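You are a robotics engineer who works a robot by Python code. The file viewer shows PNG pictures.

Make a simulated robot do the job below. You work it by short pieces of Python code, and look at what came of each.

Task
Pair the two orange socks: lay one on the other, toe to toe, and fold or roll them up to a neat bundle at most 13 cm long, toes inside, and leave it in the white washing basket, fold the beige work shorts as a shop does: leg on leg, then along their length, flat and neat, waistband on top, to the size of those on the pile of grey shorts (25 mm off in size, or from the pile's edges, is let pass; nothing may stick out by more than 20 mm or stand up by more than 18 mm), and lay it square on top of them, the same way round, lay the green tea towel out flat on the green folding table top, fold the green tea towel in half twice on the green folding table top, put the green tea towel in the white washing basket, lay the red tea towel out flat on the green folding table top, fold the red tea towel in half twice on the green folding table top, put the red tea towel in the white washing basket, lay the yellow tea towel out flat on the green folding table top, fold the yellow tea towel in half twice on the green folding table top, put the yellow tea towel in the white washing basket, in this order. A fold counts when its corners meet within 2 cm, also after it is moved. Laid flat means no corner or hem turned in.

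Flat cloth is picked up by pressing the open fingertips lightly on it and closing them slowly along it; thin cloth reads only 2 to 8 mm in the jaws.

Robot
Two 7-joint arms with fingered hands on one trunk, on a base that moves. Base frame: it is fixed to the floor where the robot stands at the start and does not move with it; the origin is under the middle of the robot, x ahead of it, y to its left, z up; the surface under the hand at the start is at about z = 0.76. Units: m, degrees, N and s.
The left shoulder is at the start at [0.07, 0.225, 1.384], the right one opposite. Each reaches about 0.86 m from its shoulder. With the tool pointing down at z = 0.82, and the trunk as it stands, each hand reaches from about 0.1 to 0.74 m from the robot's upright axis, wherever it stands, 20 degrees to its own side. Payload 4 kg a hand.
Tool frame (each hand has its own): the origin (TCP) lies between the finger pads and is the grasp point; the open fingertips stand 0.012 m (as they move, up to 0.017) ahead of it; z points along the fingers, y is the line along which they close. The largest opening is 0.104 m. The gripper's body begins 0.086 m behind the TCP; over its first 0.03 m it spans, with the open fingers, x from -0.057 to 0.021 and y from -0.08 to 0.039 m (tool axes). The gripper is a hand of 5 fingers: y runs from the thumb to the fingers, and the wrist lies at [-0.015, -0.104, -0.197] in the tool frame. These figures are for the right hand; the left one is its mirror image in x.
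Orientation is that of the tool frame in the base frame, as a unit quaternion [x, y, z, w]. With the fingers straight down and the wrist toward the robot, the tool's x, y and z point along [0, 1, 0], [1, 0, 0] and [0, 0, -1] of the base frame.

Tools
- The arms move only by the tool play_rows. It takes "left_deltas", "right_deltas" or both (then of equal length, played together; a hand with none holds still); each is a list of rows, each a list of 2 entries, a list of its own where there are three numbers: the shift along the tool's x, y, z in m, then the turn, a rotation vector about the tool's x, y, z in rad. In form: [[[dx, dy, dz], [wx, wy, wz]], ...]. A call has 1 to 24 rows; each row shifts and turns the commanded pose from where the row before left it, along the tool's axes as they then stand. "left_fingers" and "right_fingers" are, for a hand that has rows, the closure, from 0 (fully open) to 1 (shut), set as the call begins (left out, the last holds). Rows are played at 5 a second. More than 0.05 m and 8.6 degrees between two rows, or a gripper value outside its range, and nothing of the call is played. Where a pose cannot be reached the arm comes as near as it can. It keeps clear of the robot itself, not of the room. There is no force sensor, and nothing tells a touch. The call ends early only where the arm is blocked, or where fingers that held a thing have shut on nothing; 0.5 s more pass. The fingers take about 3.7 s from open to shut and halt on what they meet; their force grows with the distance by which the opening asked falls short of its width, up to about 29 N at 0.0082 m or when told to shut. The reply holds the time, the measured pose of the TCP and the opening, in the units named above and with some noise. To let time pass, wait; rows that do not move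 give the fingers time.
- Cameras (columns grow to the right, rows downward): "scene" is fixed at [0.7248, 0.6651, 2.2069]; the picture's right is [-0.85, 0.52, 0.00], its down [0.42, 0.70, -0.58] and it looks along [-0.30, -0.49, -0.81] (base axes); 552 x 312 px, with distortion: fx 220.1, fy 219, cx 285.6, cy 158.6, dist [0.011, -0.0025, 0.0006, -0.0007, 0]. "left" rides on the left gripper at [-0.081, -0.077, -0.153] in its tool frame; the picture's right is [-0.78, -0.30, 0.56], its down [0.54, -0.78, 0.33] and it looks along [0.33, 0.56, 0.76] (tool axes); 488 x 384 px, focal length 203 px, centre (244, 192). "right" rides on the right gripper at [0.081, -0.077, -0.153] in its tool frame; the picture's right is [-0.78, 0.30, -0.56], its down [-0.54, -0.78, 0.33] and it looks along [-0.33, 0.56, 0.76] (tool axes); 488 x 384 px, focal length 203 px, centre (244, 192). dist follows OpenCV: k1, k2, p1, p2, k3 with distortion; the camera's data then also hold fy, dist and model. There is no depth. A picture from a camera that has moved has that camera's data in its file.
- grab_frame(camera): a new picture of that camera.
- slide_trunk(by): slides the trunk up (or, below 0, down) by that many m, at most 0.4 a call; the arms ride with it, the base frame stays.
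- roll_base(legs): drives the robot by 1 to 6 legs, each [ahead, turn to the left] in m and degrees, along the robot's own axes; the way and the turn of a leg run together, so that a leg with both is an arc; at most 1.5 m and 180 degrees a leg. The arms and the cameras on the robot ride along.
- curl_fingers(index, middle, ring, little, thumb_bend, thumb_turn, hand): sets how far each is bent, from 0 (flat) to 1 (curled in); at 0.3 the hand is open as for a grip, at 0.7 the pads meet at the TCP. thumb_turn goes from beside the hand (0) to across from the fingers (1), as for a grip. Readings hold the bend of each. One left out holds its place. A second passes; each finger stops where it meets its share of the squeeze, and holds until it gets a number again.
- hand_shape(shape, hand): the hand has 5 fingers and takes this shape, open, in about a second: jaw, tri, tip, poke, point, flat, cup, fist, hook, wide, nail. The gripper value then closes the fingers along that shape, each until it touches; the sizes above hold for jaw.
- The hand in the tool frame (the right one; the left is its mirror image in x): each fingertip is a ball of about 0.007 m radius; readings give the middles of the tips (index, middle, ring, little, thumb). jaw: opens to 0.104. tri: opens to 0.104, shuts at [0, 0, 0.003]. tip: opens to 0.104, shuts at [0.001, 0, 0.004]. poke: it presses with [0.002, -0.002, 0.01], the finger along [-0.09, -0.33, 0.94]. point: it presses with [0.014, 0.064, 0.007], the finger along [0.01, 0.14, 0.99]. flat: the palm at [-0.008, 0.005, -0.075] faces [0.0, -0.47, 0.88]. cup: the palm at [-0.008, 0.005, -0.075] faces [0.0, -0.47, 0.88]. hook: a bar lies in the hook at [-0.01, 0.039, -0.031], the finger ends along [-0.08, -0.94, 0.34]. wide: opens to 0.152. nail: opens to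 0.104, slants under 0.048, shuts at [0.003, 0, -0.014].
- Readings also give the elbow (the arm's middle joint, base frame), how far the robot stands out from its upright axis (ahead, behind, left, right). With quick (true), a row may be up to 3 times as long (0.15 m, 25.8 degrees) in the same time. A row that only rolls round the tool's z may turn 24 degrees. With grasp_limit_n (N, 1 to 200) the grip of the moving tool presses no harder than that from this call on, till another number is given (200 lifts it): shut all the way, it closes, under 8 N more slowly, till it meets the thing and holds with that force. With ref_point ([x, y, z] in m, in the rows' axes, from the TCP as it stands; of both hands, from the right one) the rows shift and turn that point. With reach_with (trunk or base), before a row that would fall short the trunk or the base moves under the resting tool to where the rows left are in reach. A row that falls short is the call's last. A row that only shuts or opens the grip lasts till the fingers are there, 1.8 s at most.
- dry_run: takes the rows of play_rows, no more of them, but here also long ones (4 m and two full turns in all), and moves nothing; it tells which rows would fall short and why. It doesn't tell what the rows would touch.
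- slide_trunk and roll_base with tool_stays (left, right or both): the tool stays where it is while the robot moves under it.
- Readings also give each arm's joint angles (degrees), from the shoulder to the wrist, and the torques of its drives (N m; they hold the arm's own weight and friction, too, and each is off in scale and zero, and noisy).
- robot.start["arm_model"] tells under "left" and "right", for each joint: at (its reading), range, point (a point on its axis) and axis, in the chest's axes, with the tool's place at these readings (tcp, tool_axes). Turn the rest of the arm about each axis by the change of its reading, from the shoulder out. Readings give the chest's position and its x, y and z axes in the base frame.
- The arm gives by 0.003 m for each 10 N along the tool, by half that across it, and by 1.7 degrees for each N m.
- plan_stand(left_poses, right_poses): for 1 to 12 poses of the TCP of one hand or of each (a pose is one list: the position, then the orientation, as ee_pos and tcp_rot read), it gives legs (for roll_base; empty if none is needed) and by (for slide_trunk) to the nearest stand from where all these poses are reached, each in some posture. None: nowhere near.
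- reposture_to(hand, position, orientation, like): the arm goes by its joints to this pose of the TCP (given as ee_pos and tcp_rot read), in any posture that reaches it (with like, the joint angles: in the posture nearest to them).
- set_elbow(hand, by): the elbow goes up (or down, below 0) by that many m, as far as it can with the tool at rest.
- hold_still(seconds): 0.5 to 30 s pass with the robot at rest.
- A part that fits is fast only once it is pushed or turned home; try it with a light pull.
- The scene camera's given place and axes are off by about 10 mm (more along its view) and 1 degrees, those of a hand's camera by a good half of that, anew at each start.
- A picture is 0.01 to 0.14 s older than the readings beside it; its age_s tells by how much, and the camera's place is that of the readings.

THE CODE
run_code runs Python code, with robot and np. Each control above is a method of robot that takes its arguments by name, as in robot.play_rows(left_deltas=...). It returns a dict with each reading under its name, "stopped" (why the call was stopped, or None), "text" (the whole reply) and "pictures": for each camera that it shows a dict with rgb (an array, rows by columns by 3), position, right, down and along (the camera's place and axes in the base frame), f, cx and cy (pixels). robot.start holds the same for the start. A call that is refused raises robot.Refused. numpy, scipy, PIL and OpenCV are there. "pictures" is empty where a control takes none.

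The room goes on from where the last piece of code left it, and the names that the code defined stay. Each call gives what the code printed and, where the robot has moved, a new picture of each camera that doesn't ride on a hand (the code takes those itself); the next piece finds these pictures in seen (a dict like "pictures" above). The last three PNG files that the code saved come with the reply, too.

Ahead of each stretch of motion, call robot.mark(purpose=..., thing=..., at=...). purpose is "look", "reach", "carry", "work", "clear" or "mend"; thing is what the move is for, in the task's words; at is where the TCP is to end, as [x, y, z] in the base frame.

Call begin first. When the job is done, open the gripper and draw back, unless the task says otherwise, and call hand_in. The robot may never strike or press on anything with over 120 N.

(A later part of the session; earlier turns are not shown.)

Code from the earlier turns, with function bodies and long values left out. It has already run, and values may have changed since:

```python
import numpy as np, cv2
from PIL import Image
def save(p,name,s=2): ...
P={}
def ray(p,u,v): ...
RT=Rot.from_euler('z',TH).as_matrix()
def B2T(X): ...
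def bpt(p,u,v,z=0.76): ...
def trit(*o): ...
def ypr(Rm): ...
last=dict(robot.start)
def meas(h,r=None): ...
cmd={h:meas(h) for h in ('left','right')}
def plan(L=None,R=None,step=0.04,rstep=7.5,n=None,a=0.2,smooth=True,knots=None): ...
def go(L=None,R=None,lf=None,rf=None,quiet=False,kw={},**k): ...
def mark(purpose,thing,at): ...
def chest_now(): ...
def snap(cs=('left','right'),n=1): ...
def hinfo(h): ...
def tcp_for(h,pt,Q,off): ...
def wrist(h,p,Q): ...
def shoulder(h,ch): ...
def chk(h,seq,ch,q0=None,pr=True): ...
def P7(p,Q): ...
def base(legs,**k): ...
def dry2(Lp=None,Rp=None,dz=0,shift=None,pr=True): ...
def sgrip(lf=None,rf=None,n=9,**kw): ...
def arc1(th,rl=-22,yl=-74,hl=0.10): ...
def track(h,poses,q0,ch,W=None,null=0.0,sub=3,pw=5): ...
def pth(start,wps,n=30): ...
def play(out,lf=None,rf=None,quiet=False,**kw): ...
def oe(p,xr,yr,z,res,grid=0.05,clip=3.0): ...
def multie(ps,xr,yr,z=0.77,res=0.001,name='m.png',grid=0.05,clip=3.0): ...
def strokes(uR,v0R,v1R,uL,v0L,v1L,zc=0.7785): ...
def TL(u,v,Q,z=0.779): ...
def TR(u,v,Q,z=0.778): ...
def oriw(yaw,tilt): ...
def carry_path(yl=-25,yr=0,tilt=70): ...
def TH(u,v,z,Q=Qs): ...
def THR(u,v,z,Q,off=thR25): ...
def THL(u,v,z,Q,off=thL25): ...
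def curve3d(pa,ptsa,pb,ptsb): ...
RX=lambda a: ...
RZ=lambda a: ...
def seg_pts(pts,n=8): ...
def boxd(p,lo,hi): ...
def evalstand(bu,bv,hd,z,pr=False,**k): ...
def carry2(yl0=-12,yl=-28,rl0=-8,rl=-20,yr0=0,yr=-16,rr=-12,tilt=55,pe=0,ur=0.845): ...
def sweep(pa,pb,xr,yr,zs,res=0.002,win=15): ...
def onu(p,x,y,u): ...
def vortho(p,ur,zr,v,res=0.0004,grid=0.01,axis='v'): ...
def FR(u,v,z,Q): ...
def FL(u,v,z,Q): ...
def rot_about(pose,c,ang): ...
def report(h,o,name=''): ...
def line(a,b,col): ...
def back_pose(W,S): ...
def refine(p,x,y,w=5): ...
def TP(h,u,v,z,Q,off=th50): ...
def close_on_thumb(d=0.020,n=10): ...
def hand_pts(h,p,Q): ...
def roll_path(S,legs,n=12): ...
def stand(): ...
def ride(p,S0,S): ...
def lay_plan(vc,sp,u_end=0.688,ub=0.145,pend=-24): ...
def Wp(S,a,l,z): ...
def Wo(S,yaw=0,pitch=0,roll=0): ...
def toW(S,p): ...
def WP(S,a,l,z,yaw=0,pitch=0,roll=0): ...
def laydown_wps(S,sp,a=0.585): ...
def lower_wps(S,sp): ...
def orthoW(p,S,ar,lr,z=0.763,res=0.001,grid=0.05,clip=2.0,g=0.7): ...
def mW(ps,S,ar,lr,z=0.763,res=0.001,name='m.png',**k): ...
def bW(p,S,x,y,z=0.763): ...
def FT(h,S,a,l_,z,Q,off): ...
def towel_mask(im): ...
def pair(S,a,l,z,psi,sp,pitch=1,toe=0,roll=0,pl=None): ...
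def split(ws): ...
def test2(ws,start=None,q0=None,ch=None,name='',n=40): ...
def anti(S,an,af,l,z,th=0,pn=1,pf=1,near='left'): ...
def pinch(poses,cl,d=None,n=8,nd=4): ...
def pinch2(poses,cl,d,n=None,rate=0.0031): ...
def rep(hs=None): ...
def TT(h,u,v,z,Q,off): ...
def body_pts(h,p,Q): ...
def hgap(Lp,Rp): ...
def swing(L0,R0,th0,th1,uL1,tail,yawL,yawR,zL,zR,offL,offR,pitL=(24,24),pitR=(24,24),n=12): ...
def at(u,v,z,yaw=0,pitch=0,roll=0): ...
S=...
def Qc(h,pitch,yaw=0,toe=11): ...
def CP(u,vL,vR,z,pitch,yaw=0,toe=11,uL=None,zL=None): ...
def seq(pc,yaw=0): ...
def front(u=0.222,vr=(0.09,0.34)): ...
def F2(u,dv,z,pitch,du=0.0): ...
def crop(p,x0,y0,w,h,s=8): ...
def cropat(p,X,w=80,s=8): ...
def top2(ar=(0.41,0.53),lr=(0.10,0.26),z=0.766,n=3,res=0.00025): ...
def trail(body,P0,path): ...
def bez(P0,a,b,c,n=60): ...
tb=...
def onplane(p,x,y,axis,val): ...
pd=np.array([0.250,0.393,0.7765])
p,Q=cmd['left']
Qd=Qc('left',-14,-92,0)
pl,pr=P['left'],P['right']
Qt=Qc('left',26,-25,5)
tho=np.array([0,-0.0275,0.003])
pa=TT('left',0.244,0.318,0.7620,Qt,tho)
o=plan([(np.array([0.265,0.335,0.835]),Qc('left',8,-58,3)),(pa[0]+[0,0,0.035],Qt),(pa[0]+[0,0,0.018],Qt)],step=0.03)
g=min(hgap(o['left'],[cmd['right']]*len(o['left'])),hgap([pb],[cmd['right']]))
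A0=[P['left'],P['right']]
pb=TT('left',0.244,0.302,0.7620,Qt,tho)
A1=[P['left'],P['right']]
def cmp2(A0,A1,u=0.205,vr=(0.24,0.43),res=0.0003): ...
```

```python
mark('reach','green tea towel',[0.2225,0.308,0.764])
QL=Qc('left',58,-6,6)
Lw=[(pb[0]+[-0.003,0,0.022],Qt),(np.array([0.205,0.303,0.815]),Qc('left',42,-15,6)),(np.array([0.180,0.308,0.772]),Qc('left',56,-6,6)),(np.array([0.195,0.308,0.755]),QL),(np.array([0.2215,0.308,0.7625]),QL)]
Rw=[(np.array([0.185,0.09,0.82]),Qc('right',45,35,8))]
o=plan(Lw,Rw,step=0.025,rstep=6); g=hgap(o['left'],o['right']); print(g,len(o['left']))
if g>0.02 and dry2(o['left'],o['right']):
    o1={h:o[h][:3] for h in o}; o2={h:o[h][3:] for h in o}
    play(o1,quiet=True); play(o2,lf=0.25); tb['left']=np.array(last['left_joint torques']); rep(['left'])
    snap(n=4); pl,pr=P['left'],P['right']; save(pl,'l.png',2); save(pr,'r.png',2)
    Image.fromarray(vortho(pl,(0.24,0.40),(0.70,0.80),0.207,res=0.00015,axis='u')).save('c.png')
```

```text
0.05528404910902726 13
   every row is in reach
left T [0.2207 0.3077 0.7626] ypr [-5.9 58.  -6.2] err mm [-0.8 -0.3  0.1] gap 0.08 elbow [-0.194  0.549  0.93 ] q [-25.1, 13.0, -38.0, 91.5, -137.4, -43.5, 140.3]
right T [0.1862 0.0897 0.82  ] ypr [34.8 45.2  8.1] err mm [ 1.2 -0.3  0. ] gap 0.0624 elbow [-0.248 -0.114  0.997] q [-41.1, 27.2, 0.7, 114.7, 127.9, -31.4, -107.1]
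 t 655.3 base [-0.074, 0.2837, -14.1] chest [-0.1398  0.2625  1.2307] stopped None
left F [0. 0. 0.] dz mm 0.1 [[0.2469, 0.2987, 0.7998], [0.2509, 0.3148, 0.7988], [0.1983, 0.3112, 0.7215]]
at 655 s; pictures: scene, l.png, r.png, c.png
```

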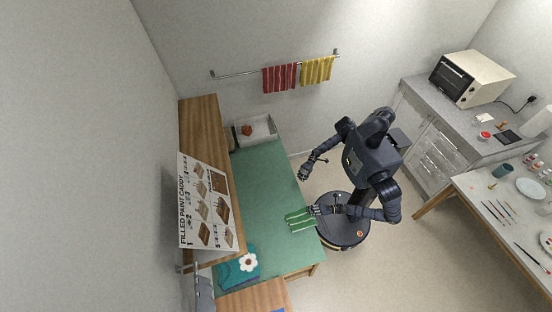

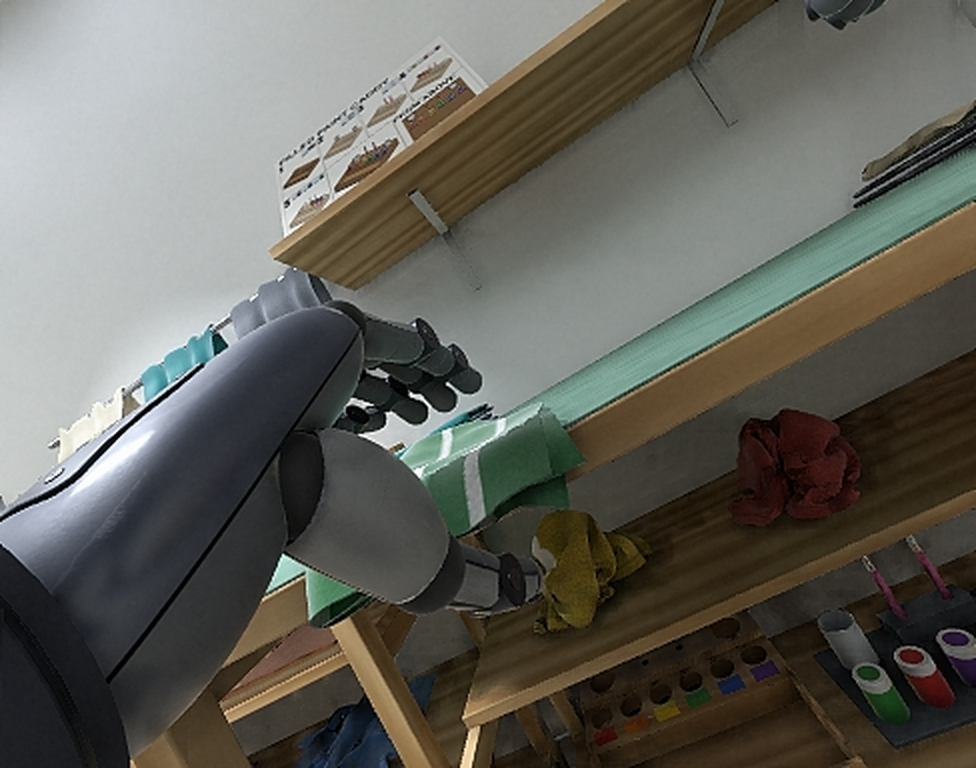

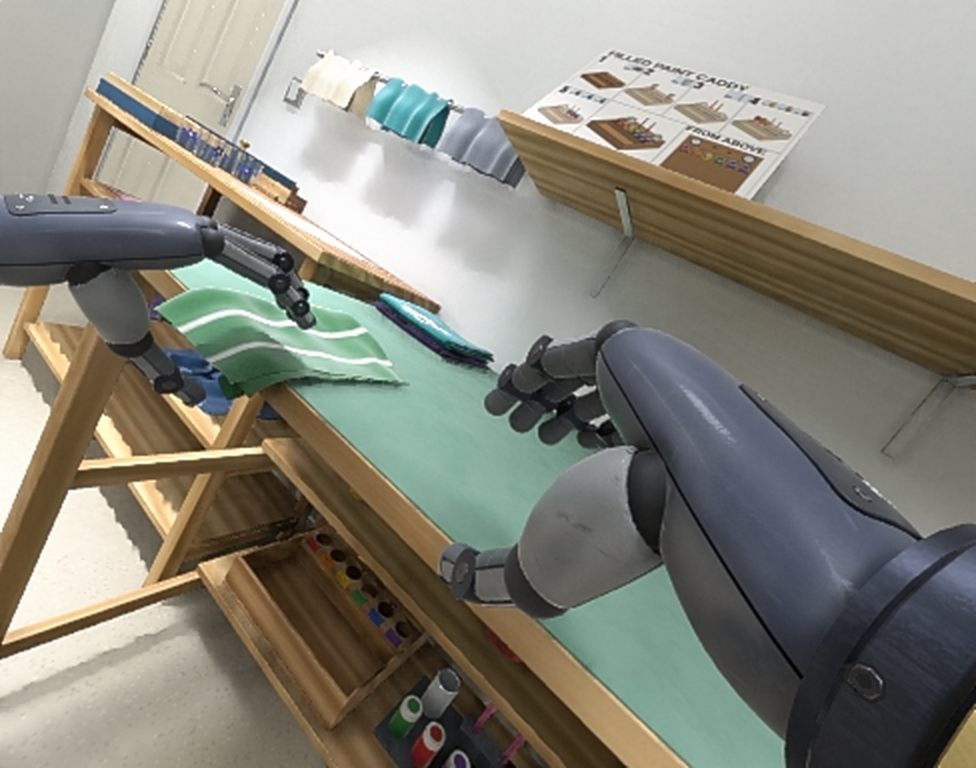

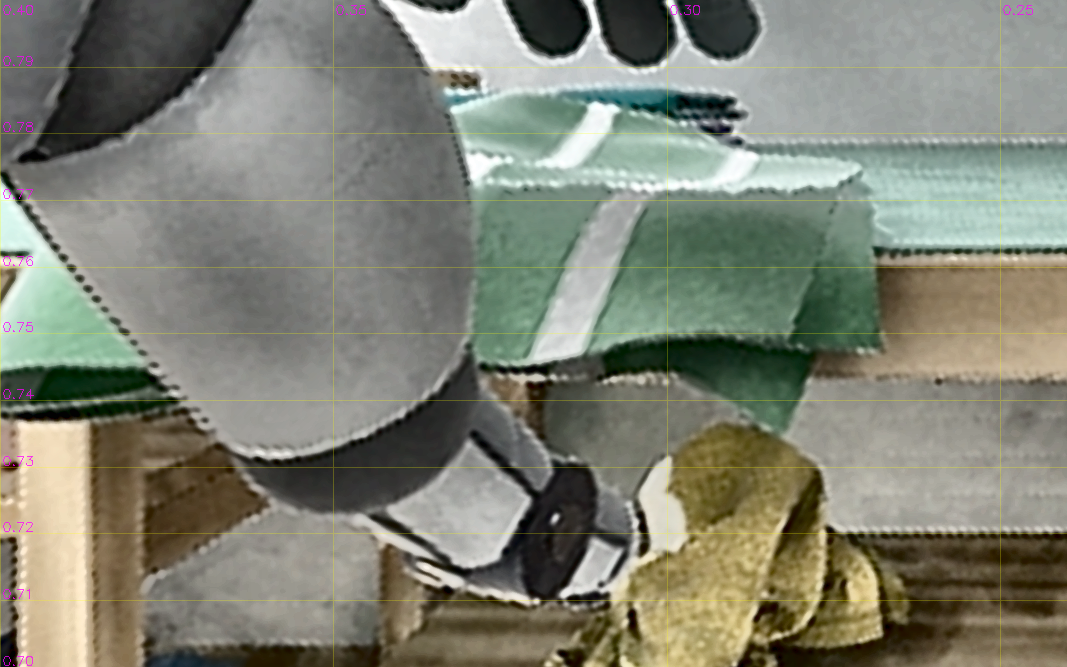

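```python
print('stripe hem',trit((pl,478/2,523/2),(pr,211/2,359/2)))
print('low corner',trit((pl,568/2,509/2),(pr,229/2,398/2)))
print('L3',trit((pl,586/2,460/2),(pr,247/2,396/2)))
Image.fromarray(np.hstack([crop(pl,225,205,80,80,9),crop(pr,70,140,80,80,9)])).save('c.png')
```

```text
stripe hem (array([0.2054, 0.3162, 0.7457]), [0.0008, 0.0008])
low corner (array([0.206 , 0.2826, 0.7341]), [0.001, 0.001])
L3 (array([0.205 , 0.267 , 0.7469]), [0.0016, 0.0016])
at 655 s; pictures: c.png
```

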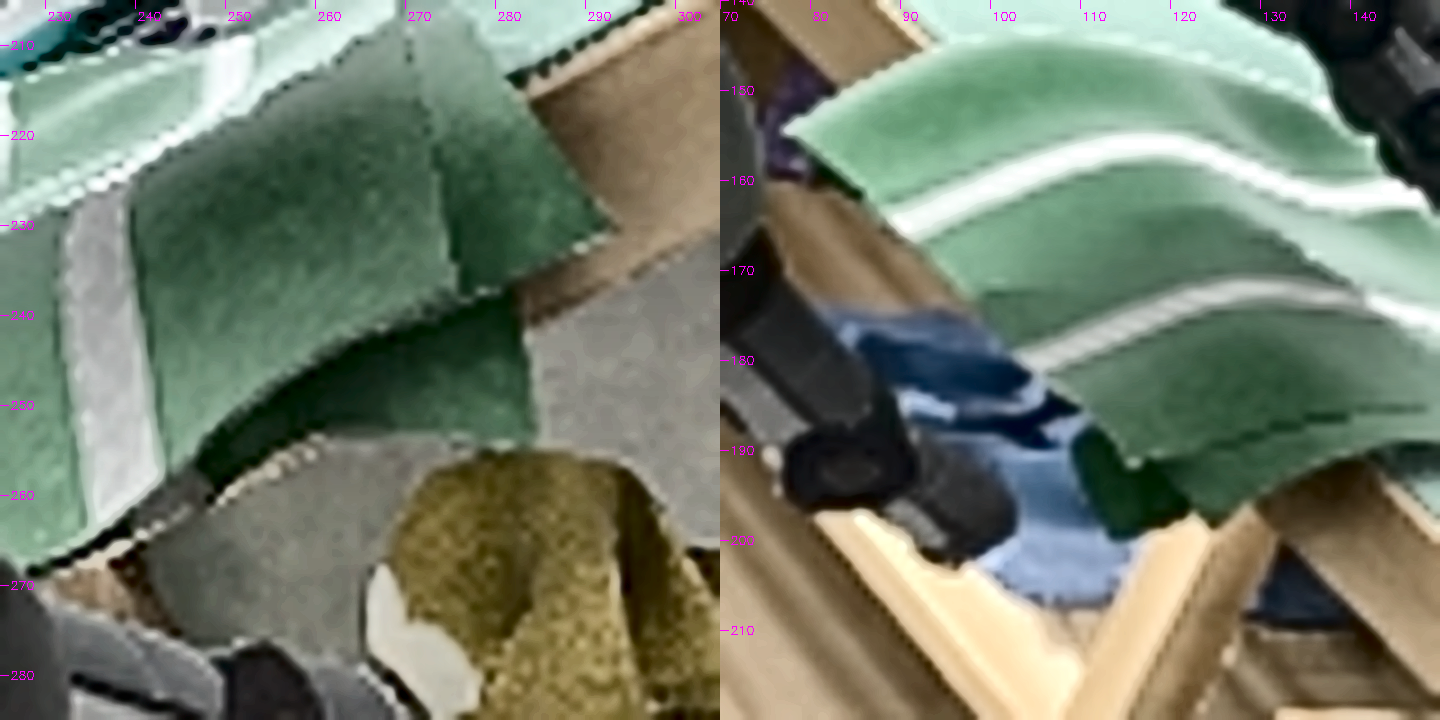

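```python
def thpose(h,Q,pt,y): return (tcp_for(h,pt,Q,[0,y,0.003]),Q)
y0=last['left_fingertips'][4][1]; print(y0)
go([thpose('left',QL,[0.2200,0.309,0.720],y0)],n=4,quiet=True); rep(['left'])
o=[]
for i in range(1,15):
    y=min(y0+0.0031*i,-0.008); z=0.720+(0.7575-0.720)*min(1,i/6)
    o.append(thpose('left',QL,[0.2200,0.309,z],y))
try: play({'left':o},lf=1.0)
except RuntimeError as e: print(e)
rep(['left']); print(last['left_finger_gap'])
snap(n=3); pl,pr=P['left'],P['right']
Image.fromarray(np.hstack([crop(pl,215,190,90,90,8),crop(pr,70,130,90,90,8)])).save('c.png')
```

```text
-0.0469
left F [ 0.7 -0.1  0.2] dz mm -0.1 [[0.2683, 0.2973, 0.7985], [0.2723, 0.3134, 0.7975], [0.2197, 0.3097, 0.7202]]
left T [0.2222 0.3093 0.7699] ypr [-5.8 58.6 -6.1] err mm [0.5 0.1 4. ] gap 0.0 elbow [-0.186  0.56   0.931] q [-23.7, 15.0, -40.5, 92.5, -133.4, -45.0, 137.5]
 t 659.7 base [-0.0739, 0.2837, -14.1] chest [-0.1405  0.2624  1.2315] stopped None
left F [-2.3 -0.3 -7.7] dz mm 4.0 [[0.2282, 0.3026, 0.7723], [0.2309, 0.3155, 0.7711], [0.2189, 0.3087, 0.7585]]
0.0
at 660 s; pictures: scene, c.png
```

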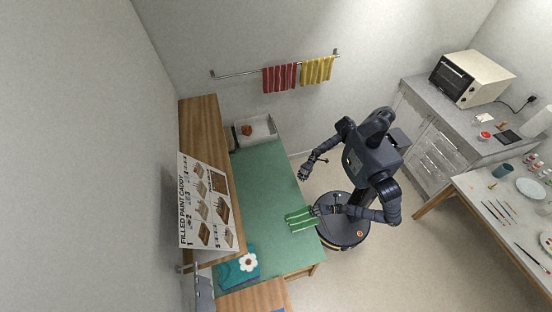

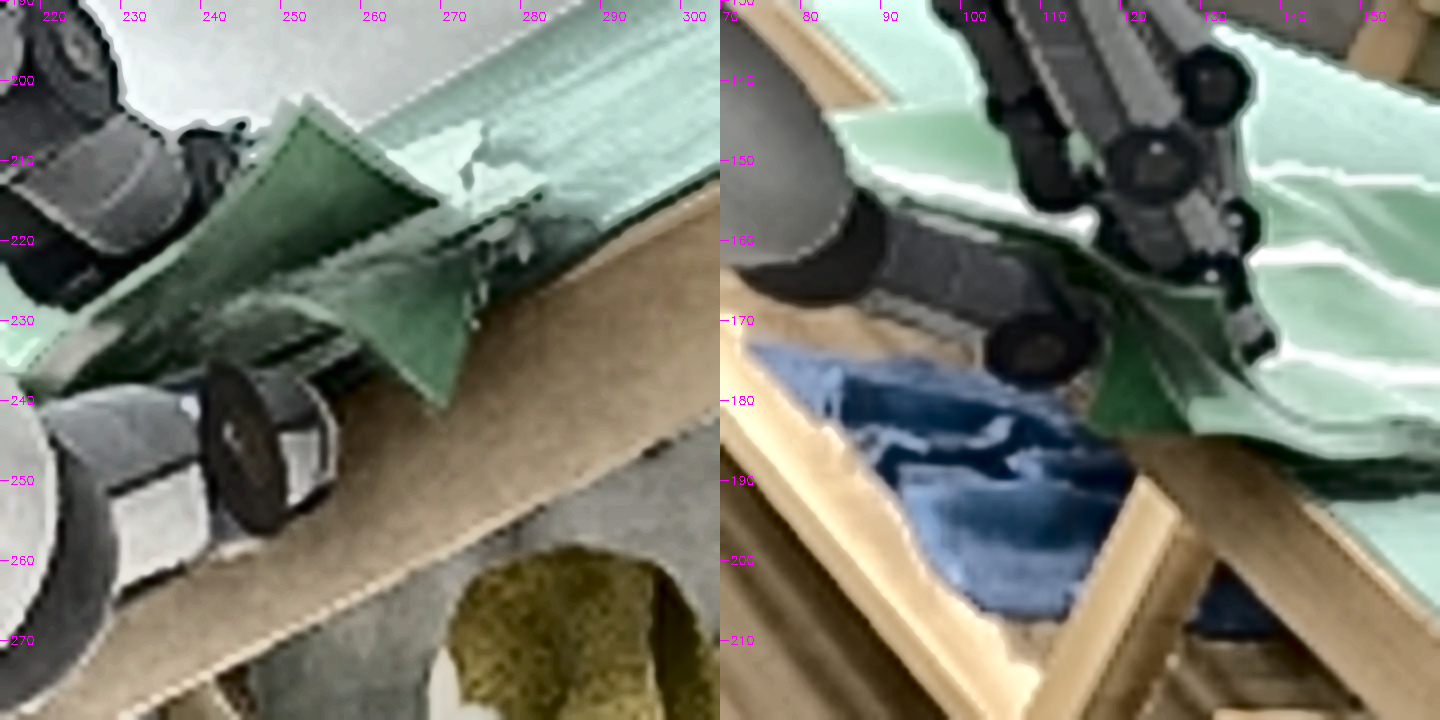

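```python
S_now=stand(); legsB=[[0.267,-68],[0.06,0]]; SB=roll_path(S_now,legsB)[-1]; print(S_now,SB)
Lw=[(np.array([0.232,0.309,0.80]),Qc('left',52,-6,6)),(np.array([0.30,0.305,0.92]),Qc('left',30,-12,4)),(np.array([0.385,0.30,1.06]),Qc('left',12,-22,0))]
Rw=[(np.array([0.22,0.05,0.90]),Qc('right',55,25,5)),(np.array([0.27,0.0,1.02]),Qc('right',70,10,0))]
o=plan(Lw,Rw,step=0.035); print(len(o['left']),hgap(o['left'],o['right'])); dry2(o['left'],o['right'])
c,C=chest_now()
oL=track('left',o['left'],last['left_joint angles'],(c,C),null=0.02); report('left',oL,'lift')
hold=(ride(Lw[-1][0],S_now,SB),RZ(SB[2]-S_now[2])@Lw[-1][1]); print('hold at B',hold[0],ypr(hold[1]),'right',ride(Rw[-1][0],S_now,SB))
lay=[at(0.345,-0.425,1.06,-96,8),at(0.345,-0.42,0.96,-96,5),at(0.33,-0.50,0.87,-96,0),at(0.318,-0.578,0.795,-96,0)]
o2=track('left',pth(hold,lay,30),oL[-1][0],(np.array([SB[0],SB[1],c[2]]),RZ(SB[2])),null=0.02); report('left',o2,'lay')
print(np.array([x[0] for x in o2])[::5].round(0))
for Sx in roll_path(S_now,legsB,4): print(Sx.round(3),ride(Lw[-1][0],S_now,Sx).round(3),ride(Rw[-1][0],S_now,Sx).round(3))
```

```text
[-0.1405  0.2624  0.0706] [  0.0909   0.0663 -67.9294]
13 0.17231989282426988
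   every row is in reach
   lift l err 0.098 mg 1(j2) q_end [30, -9, -18, 123, -163, 104, 171] elb [0.11 0.43 0.96] wr [0.25 0.37 1.23] | tow 0.953 shelf 0.385 bask 0.785 zmin 0.79
hold at B [ 0.3226 -0.4068  1.06  ] [-90.  12.   0.] right [ 0.0014 -0.4126  1.02  ]
   lay l err 0.033 mg 1(j5) q_end [46, -11, -25, 43, -163, 51, 171] elb [ 0.35 -0.17  1.02] wr [ 0.34 -0.48  0.99] | tow 0.147 shelf 0.262 bask 0.147 zmin 0.94
[[  33.   -8.  -16.  119. -163.  104.  171.]
 [  34.   -6.  -14.  113. -163.  104.  171.]
 [  26.   -3.  -16.  111. -163.   94.  171.]
 [  26.   -3.  -19.  101. -163.   86.  171.]
 [  32.   -5.  -22.   82. -163.   76.  171.]
 [  38.   -7.  -24.   64. -163.   64.  171.]]
[-0.14   0.262  0.071] [0.385 0.3   1.06 ] [0.27 0.   1.02]
[ -0.074   0.253 -16.929] [0.439 0.135 1.06 ] [ 0.241 -0.118  1.02 ]
[ -0.014   0.224 -33.929] [ 0.442 -0.039  1.06 ] [ 0.179 -0.223  1.02 ]
[  0.035   0.179 -50.929] [ 0.395 -0.206  1.06 ] [ 0.089 -0.305  1.02 ]
[  0.069   0.121 -67.929] [ 0.301 -0.352  1.06 ] [-0.021 -0.357  1.02 ]
[  0.075   0.108 -67.929] [ 0.306 -0.366  1.06 ] [-0.015 -0.371  1.02 ]
[  0.08    0.094 -67.929] [ 0.312 -0.379  1.06 ] [-0.009 -0.385  1.02 ]
[  0.086   0.08  -67.929] [ 0.318 -0.393  1.06 ] [-0.004 -0.399  1.02 ]
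[  0.092   0.066 -67.929] [ 0.323 -0.407  1.06 ] [ 0.002 -0.413  1.02 ]
at 663 s; pictures: scene
```

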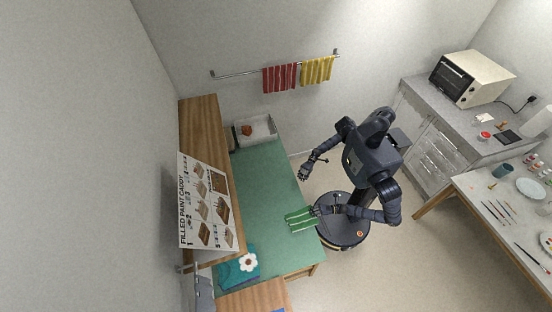

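```python
mark('carry','green tea towel',[0.318,-0.578,0.795])
play(o)
snap(n=3); save(P['left'],'l.png',2); save(P['right'],'r.png',2); print(last['left_finger_gap']); hinfo('left')
```

```text
left T [0.3845 0.3002 1.0601] ypr [-22.3  12.2  -0.1] err mm [-0.5  0.2  0.1] gap 0.0 elbow [0.157 0.553 1.001] q [41.8, 13.3, -34.3, 121.5, 21.6, -98.6, 26.8]
right T [ 0.2709 -0.0007  1.0201] ypr [10.2 69.8 -0.2] err mm [ 0.9 -0.7  0.1] gap 0.0624 elbow [-0.251 -0.014  0.96 ] q [-37.1, 7.9, 16.9, 134.1, 134.3, -17.8, -114.1]
 t 666.3 base [-0.074, 0.2837, -14.1] chest [-0.1397  0.2623  1.2313] stopped None
0.0
left tips tool [[-0.0058, 0.0058, 0.0052], [0.0116, 0.0043, 0.0055], [0.0265, -0.0039, -0.0012], [0.0427, 0.0006, -0.0138], [-0.0005, -0.0087, 0.0029]] bend [0.66, 0.7, 0.73, 0.72, 0.69, 1.0] 
   tip bottom z [1.0492 1.0486 1.0534 1.0667 1.0484] tau [13.9, 0.1, 3.83, 4.03, -0.39, 0.87, 0.12]
at 667 s; pictures: scene, l.png, r.png
```

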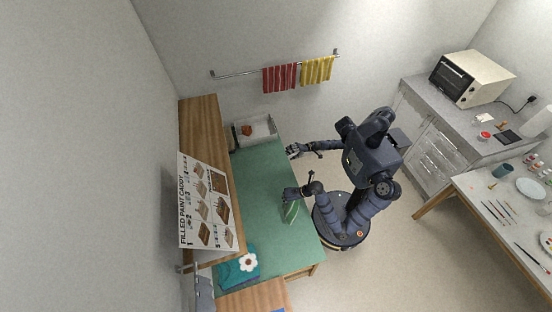

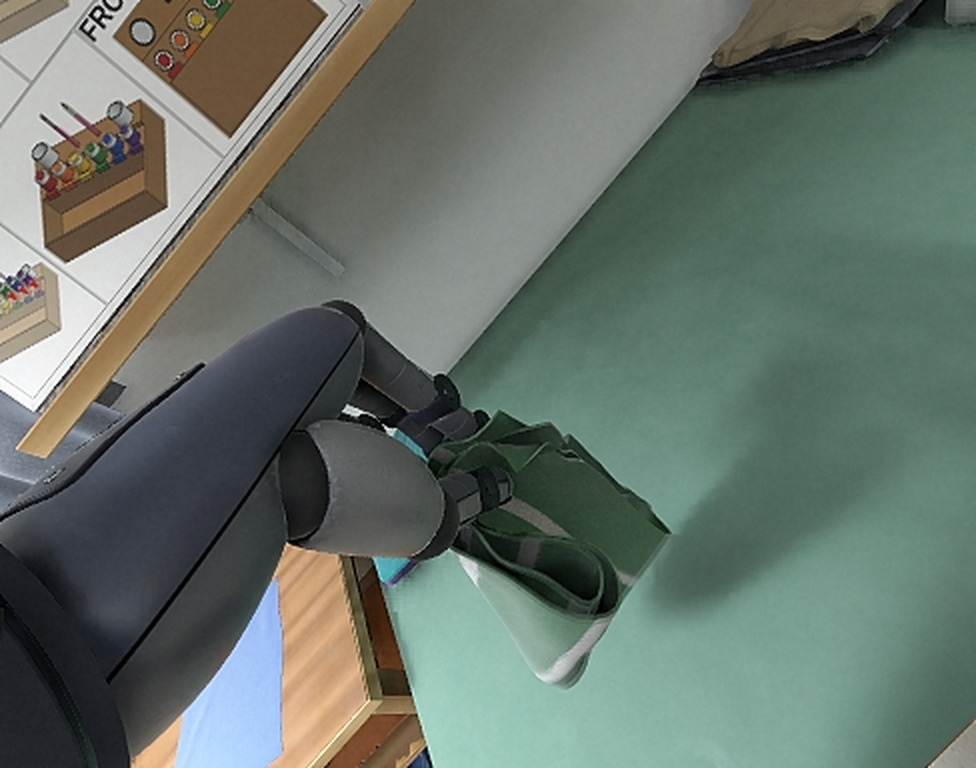

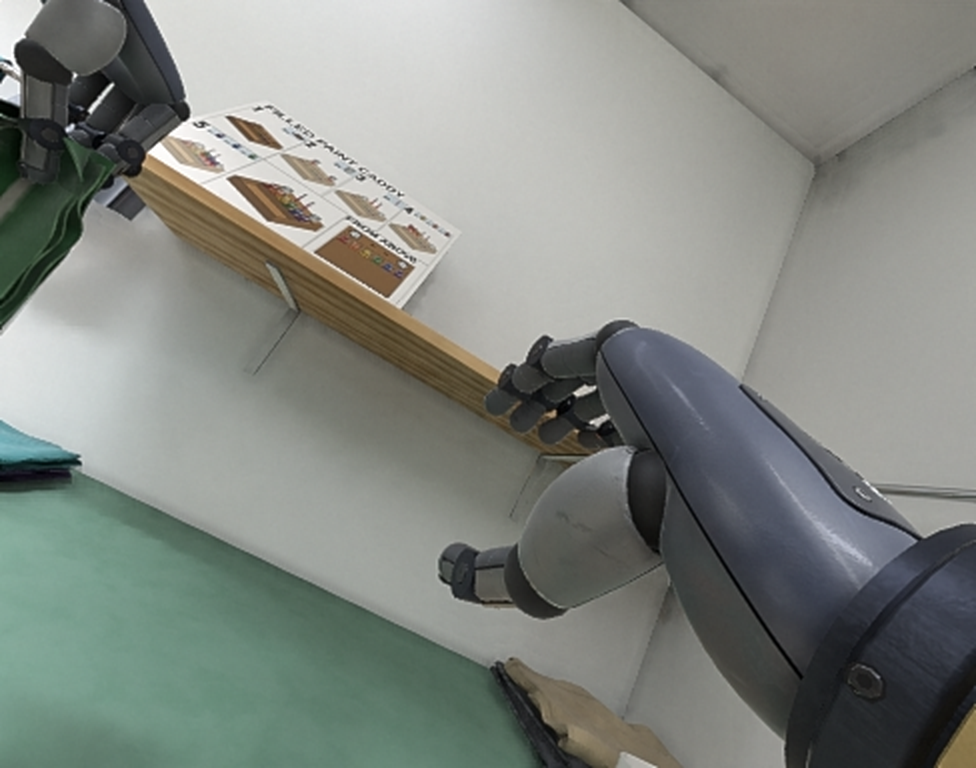

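```python
snap(('left','scene'),5); pl=P['left']; ps=P['scene']
for nm,a,zs in (('bottom right',(668,533),(0.87,0.89)),('bottom left',(570,685),(0.86,0.88)),('loop top',(612,600),(1.0,1.02,1.04)),('hem mid',(462,535),(1.05,1.065))):
    print(nm,[bpt(pl,a[0]/2,a[1]/2,z).round(3).tolist() for z in zs])
print(B2T(pl['position']),B2T(ps['position']))
Image.fromarray(np.hstack([crop(pl,200,190,160,160,5),crop(ps,270,180,50,50,16)])).save('c.png')
```

```text
bottom right [[0.387, 0.273, 0.87], [0.379, 0.273, 0.89]]
bottom left [[0.371, 0.402, 0.86], [0.365, 0.394, 0.88]]
loop top [[0.334, 0.306, 1.0], [0.327, 0.302, 1.02], [0.319, 0.297, 1.04]]
hem mid [[0.377, 0.328, 1.05], [0.364, 0.321, 1.065]]
[0.2627 0.2638 1.1845] [0.54   0.8196 2.2075]
at 668 s; pictures: c.png
```

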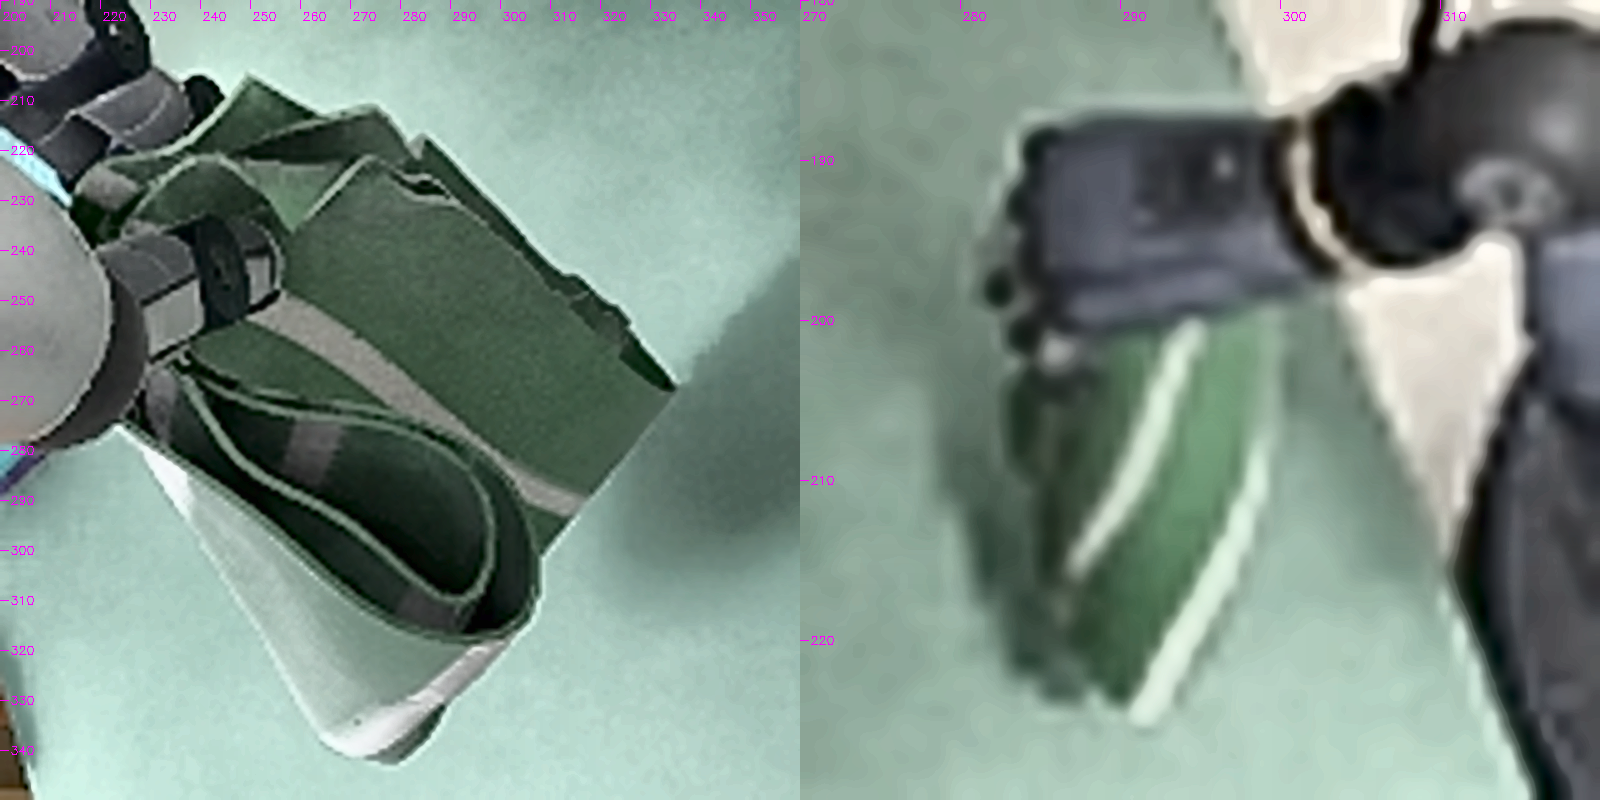

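```python
Lw=[(np.array([0.385,0.30,1.075]),Qc('left',8,-22,34))]
Rw=[(np.array([0.25,0.01,1.0]),Qc('right',58,35,0))]
o=plan(Lw,Rw,step=0.03,rstep=6); print(len(o['left']),hgap(o['left'],o['right']))
if dry2(o['left'],o['right']):
    play(o); snap(n=3); pl,pr=P['left'],P['right']; save(pr,'r.png',2)
    Image.fromarray(crop(pl,170,170,200,200,5)).save('c.png')
```

```text
8 0.25565976342788116
   every row is in reach
left T [0.3845 0.3002 1.0753] ypr [-22.    8.2 -34.3] err mm [-0.5  0.2  0.3] gap 0.0 elbow [0.133 0.559 0.981] q [35.7, 13.4, -15.1, 113.2, 51.9, -88.7, 28.1]
right T [0.2508 0.0091 1.0002] ypr [34.6 57.8  0.3] err mm [ 0.8 -0.9  0.2] gap 0.0624 elbow [-0.232 -0.162  1.024] q [-42.2, 36.0, 21.7, 129.5, 138.7, -26.7, -96.3]
 t 670.2 base [-0.074, 0.2837, -14.1] chest [-0.1399  0.2628  1.2312] stopped None
at 671 s; pictures: scene, r.png, c.png
```

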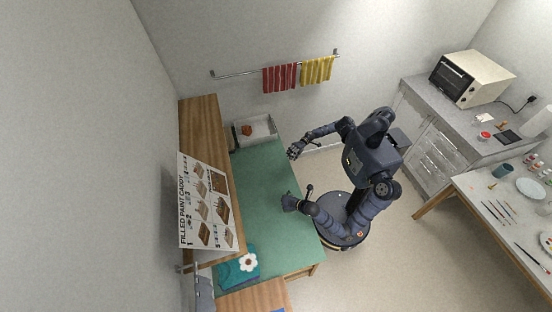

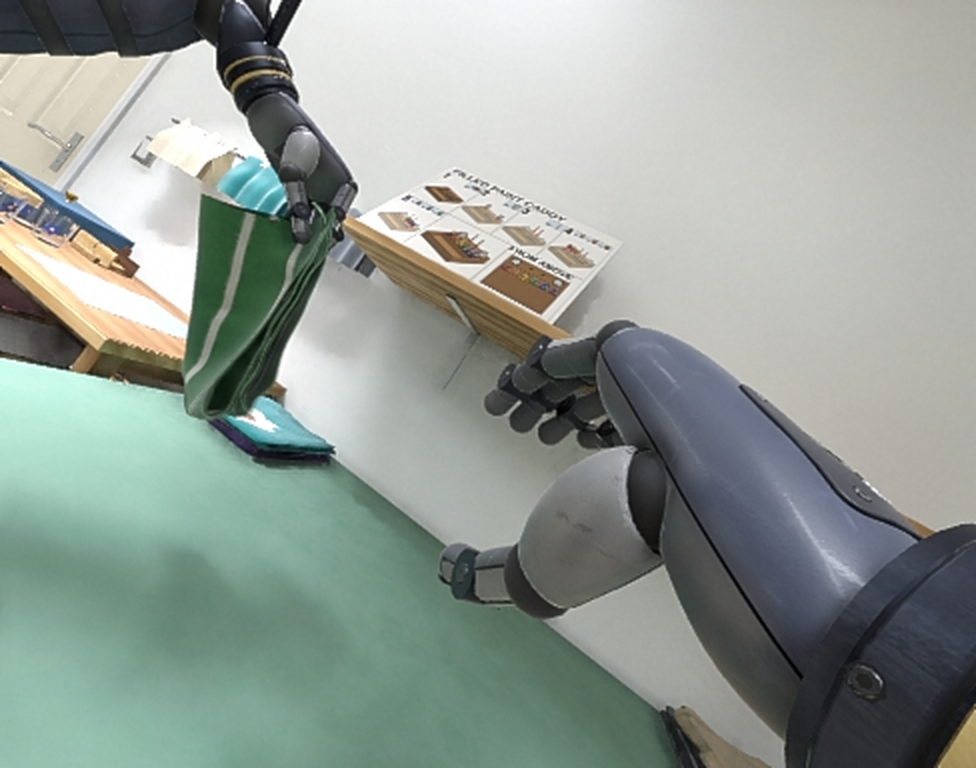

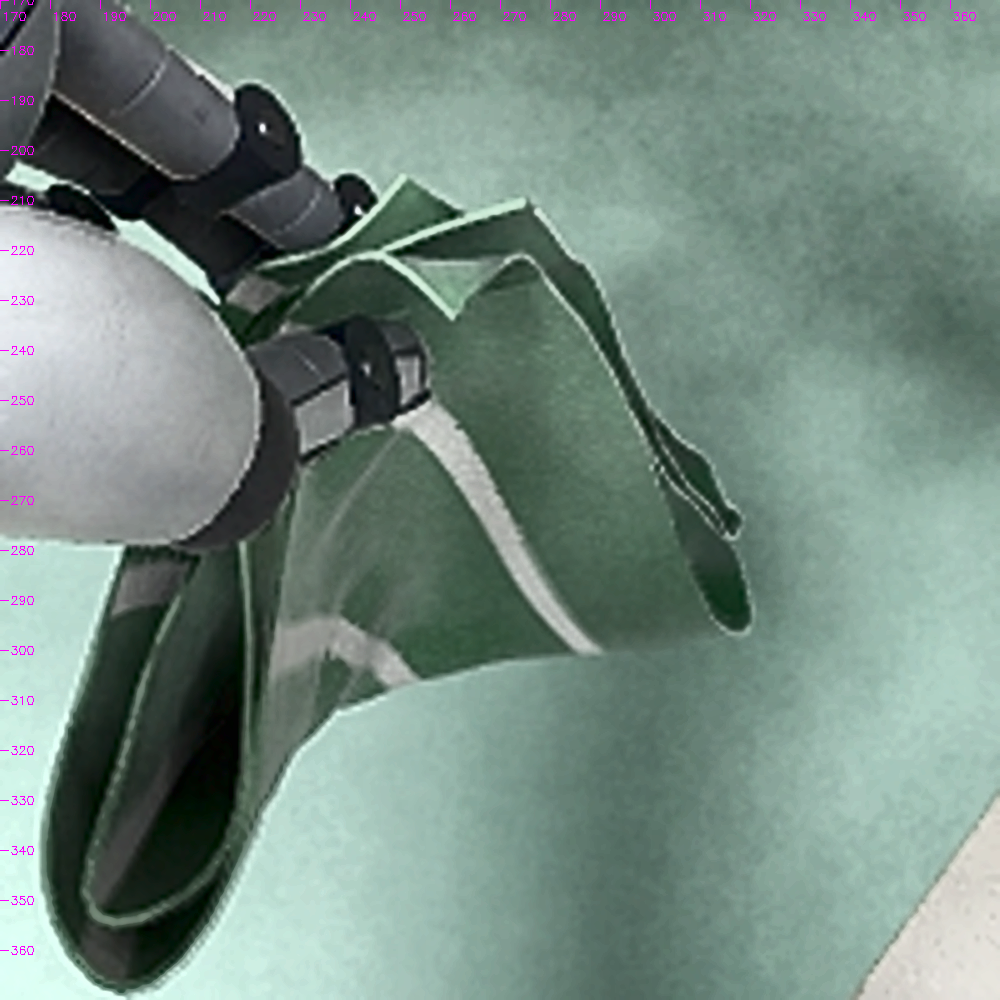

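```python
p,Q=meas('left'); Hf=RZ(22)
def rel(X): return (Hf@(X-p)).round(3)
for nm,a,b in (('loop top',(195,366),(202/2,194/2)),('bottom right',(317,295),(243/2,413/2)),('stripe2 bottom',(252,306),(190/2,380/2))):
    X,e=trit((pl,*a),(pr,*b)); print(nm,X,e,'hand frame a,l,z',rel(X))
for d in (0.30,0.32,0.34):
    o_=B2T(pr['position']); r_=RT.T@ray(pr,197/2,417/2); X=o_+r_*d; print(d,rel(X),np.linalg.norm(X-p).round(3))
Image.fromarray(crop(pr,80,85,110,130,7)).save('c.png')
```

```text
loop top [0.3383 0.379  1.0491] [0.0003, 0.0003] hand frame a,l,z [-0.072  0.056 -0.026]
bottom right [0.3323 0.2198 0.9154] [0.0135, 0.0135] hand frame a,l,z [-0.018 -0.094 -0.16 ]
stripe2 bottom [0.3741 0.3066 0.9002] [0.0007, 0.0007] hand frame a,l,z [-0.012  0.002 -0.175]
0.3 [-0.059 -0.156 -0.149] 0.223
0.32 [-0.051 -0.139 -0.155] 0.214
0.34 [-0.043 -0.121 -0.161] 0.207
at 671 s; pictures: c.png
```

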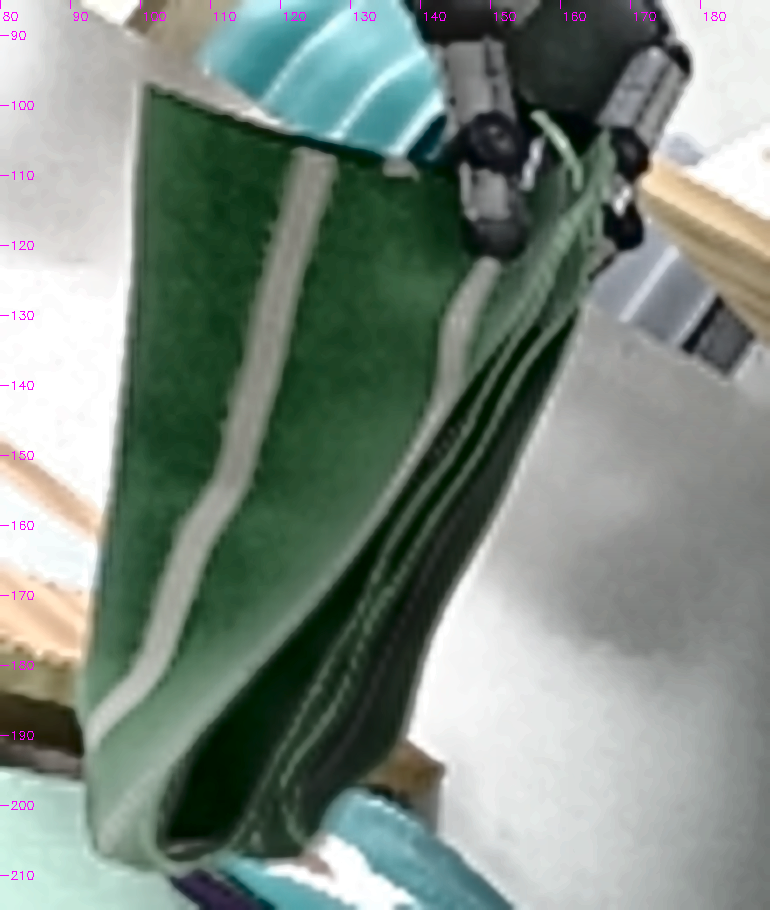

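```python
base(legsB)
snap(('left','right'),4); pl,pr=P['left'],P['right']; save(pr,'r.png',2); save(pl,'l.png',2)
Image.fromarray(np.hstack([orthoW(p,S,(0.20,0.62),(-0.69,-0.33),0.845,0.0006,grid=0.05) for p in (pl,pr)])).save('m.png')
```

```text
left T [ 0.3123 -0.4093  1.0753] ypr [-90.8   8.  -34. ] err mm [0. 0. 0.] gap 0.0 elbow [ 0.465 -0.084  0.981] q [35.8, 13.5, -15.3, 113.3, 51.7, -88.9, 28.3]
right T [-0.0072 -0.39    1.001 ] ypr [-34.4  57.9   0.3] err mm [0. 0. 0.] gap 0.0624 elbow [-0.34  -0.002  1.024] q [-42.2, 35.9, 21.8, 129.5, 138.7, -26.8, -96.2]
 t 675.7 base [0.1014, 0.0415, -83.0] chest [0.0888 0.0663 1.2312] stopped None
base T [0.088  0.0653] -68.7
at 676 s; pictures: scene, r.png, l.png, m.png
```

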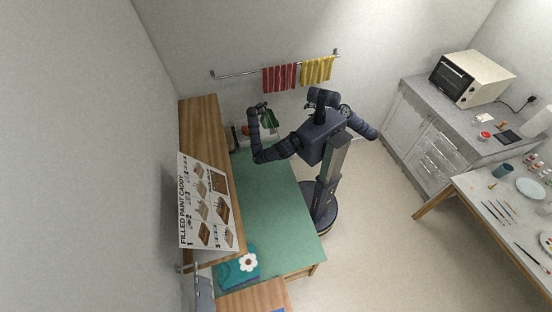

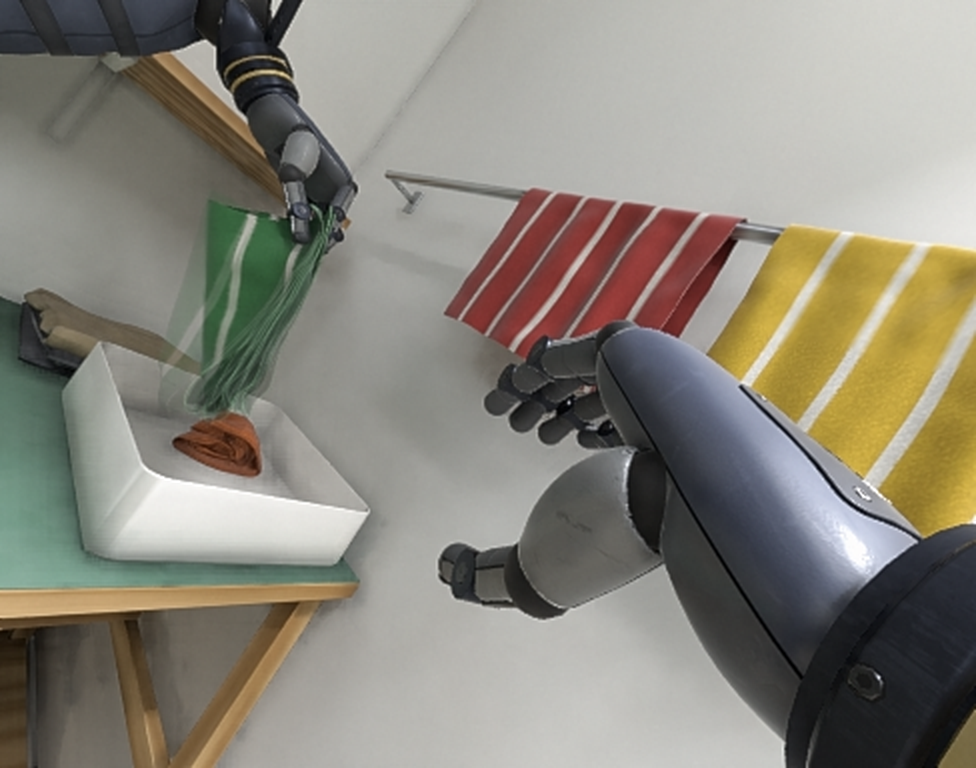

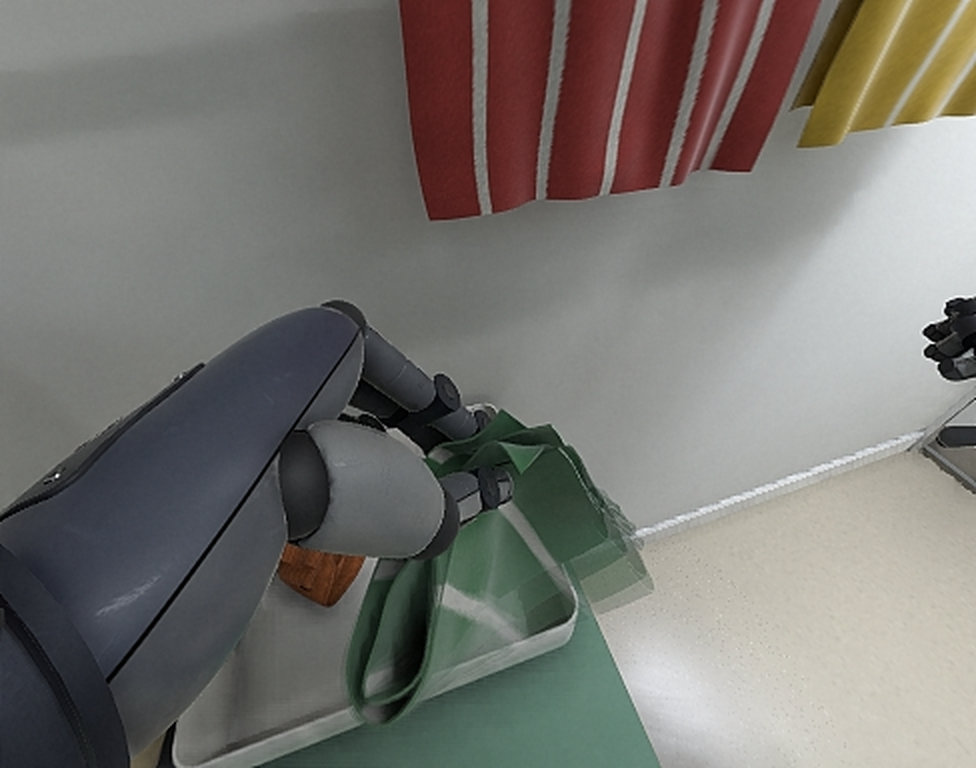

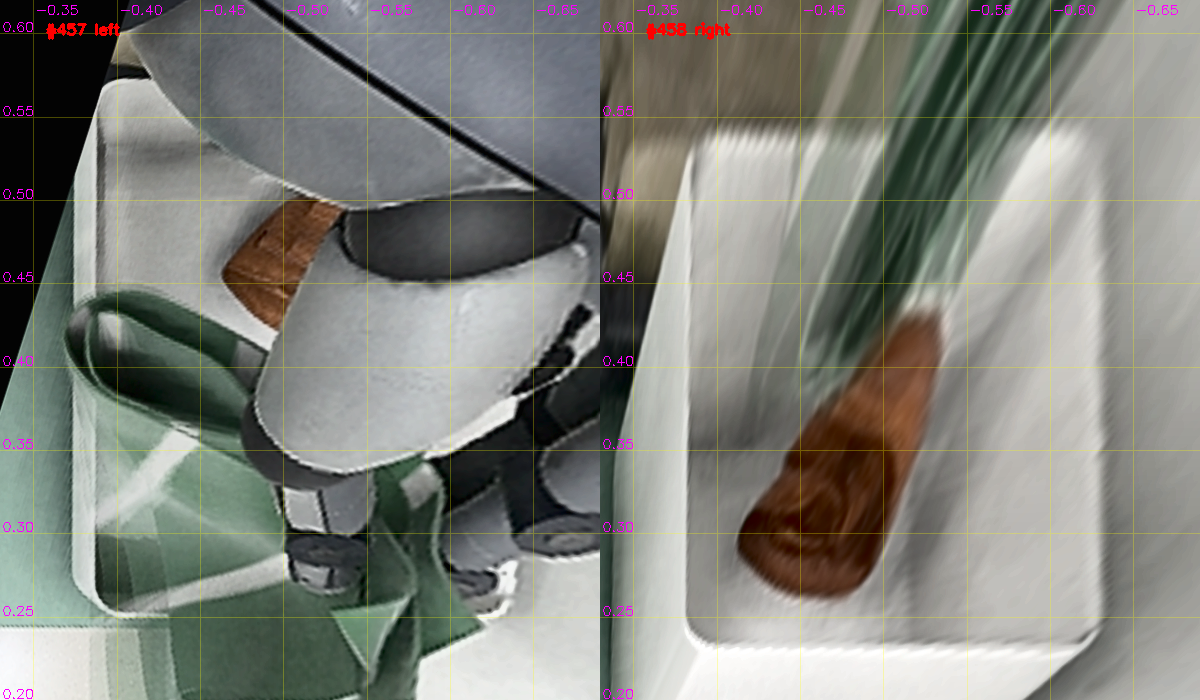

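```python
Lw=[(np.array([0.366,-0.435,1.02]),Qc('left',8,-90,34)),(np.array([0.372,-0.440,0.958]),Qc('left',6,-90,34)),(np.array([0.364,-0.50,0.905]),Qc('left',4,-94,30)),(np.array([0.345,-0.54,0.86]),Qc('left',4,-98,25))]
o=plan(Lw,step=0.018); print(len(o['left']))
if dry2(o['left']):
    play(o); snap(n=2); pl,pr=P['left'],P['right']; save(pr,'r.png',2); save(pl,'l.png',2)
```

```text
23
   every row is in reach
left T [ 0.3449 -0.5408  0.8593] ypr [-97.8   4.2 -25.1] err mm [-0.1 -0.8 -0.7] gap 0.0 elbow [ 0.445 -0.129  1.006] q [43.6, 8.1, -29.4, 59.7, 55.7, -59.1, -7.7]
 t 683.6 base [0.1014, 0.0415, -83.0] chest [0.0892 0.0647 1.2317] stopped None
at 684 s; pictures: scene, r.png, l.png
```

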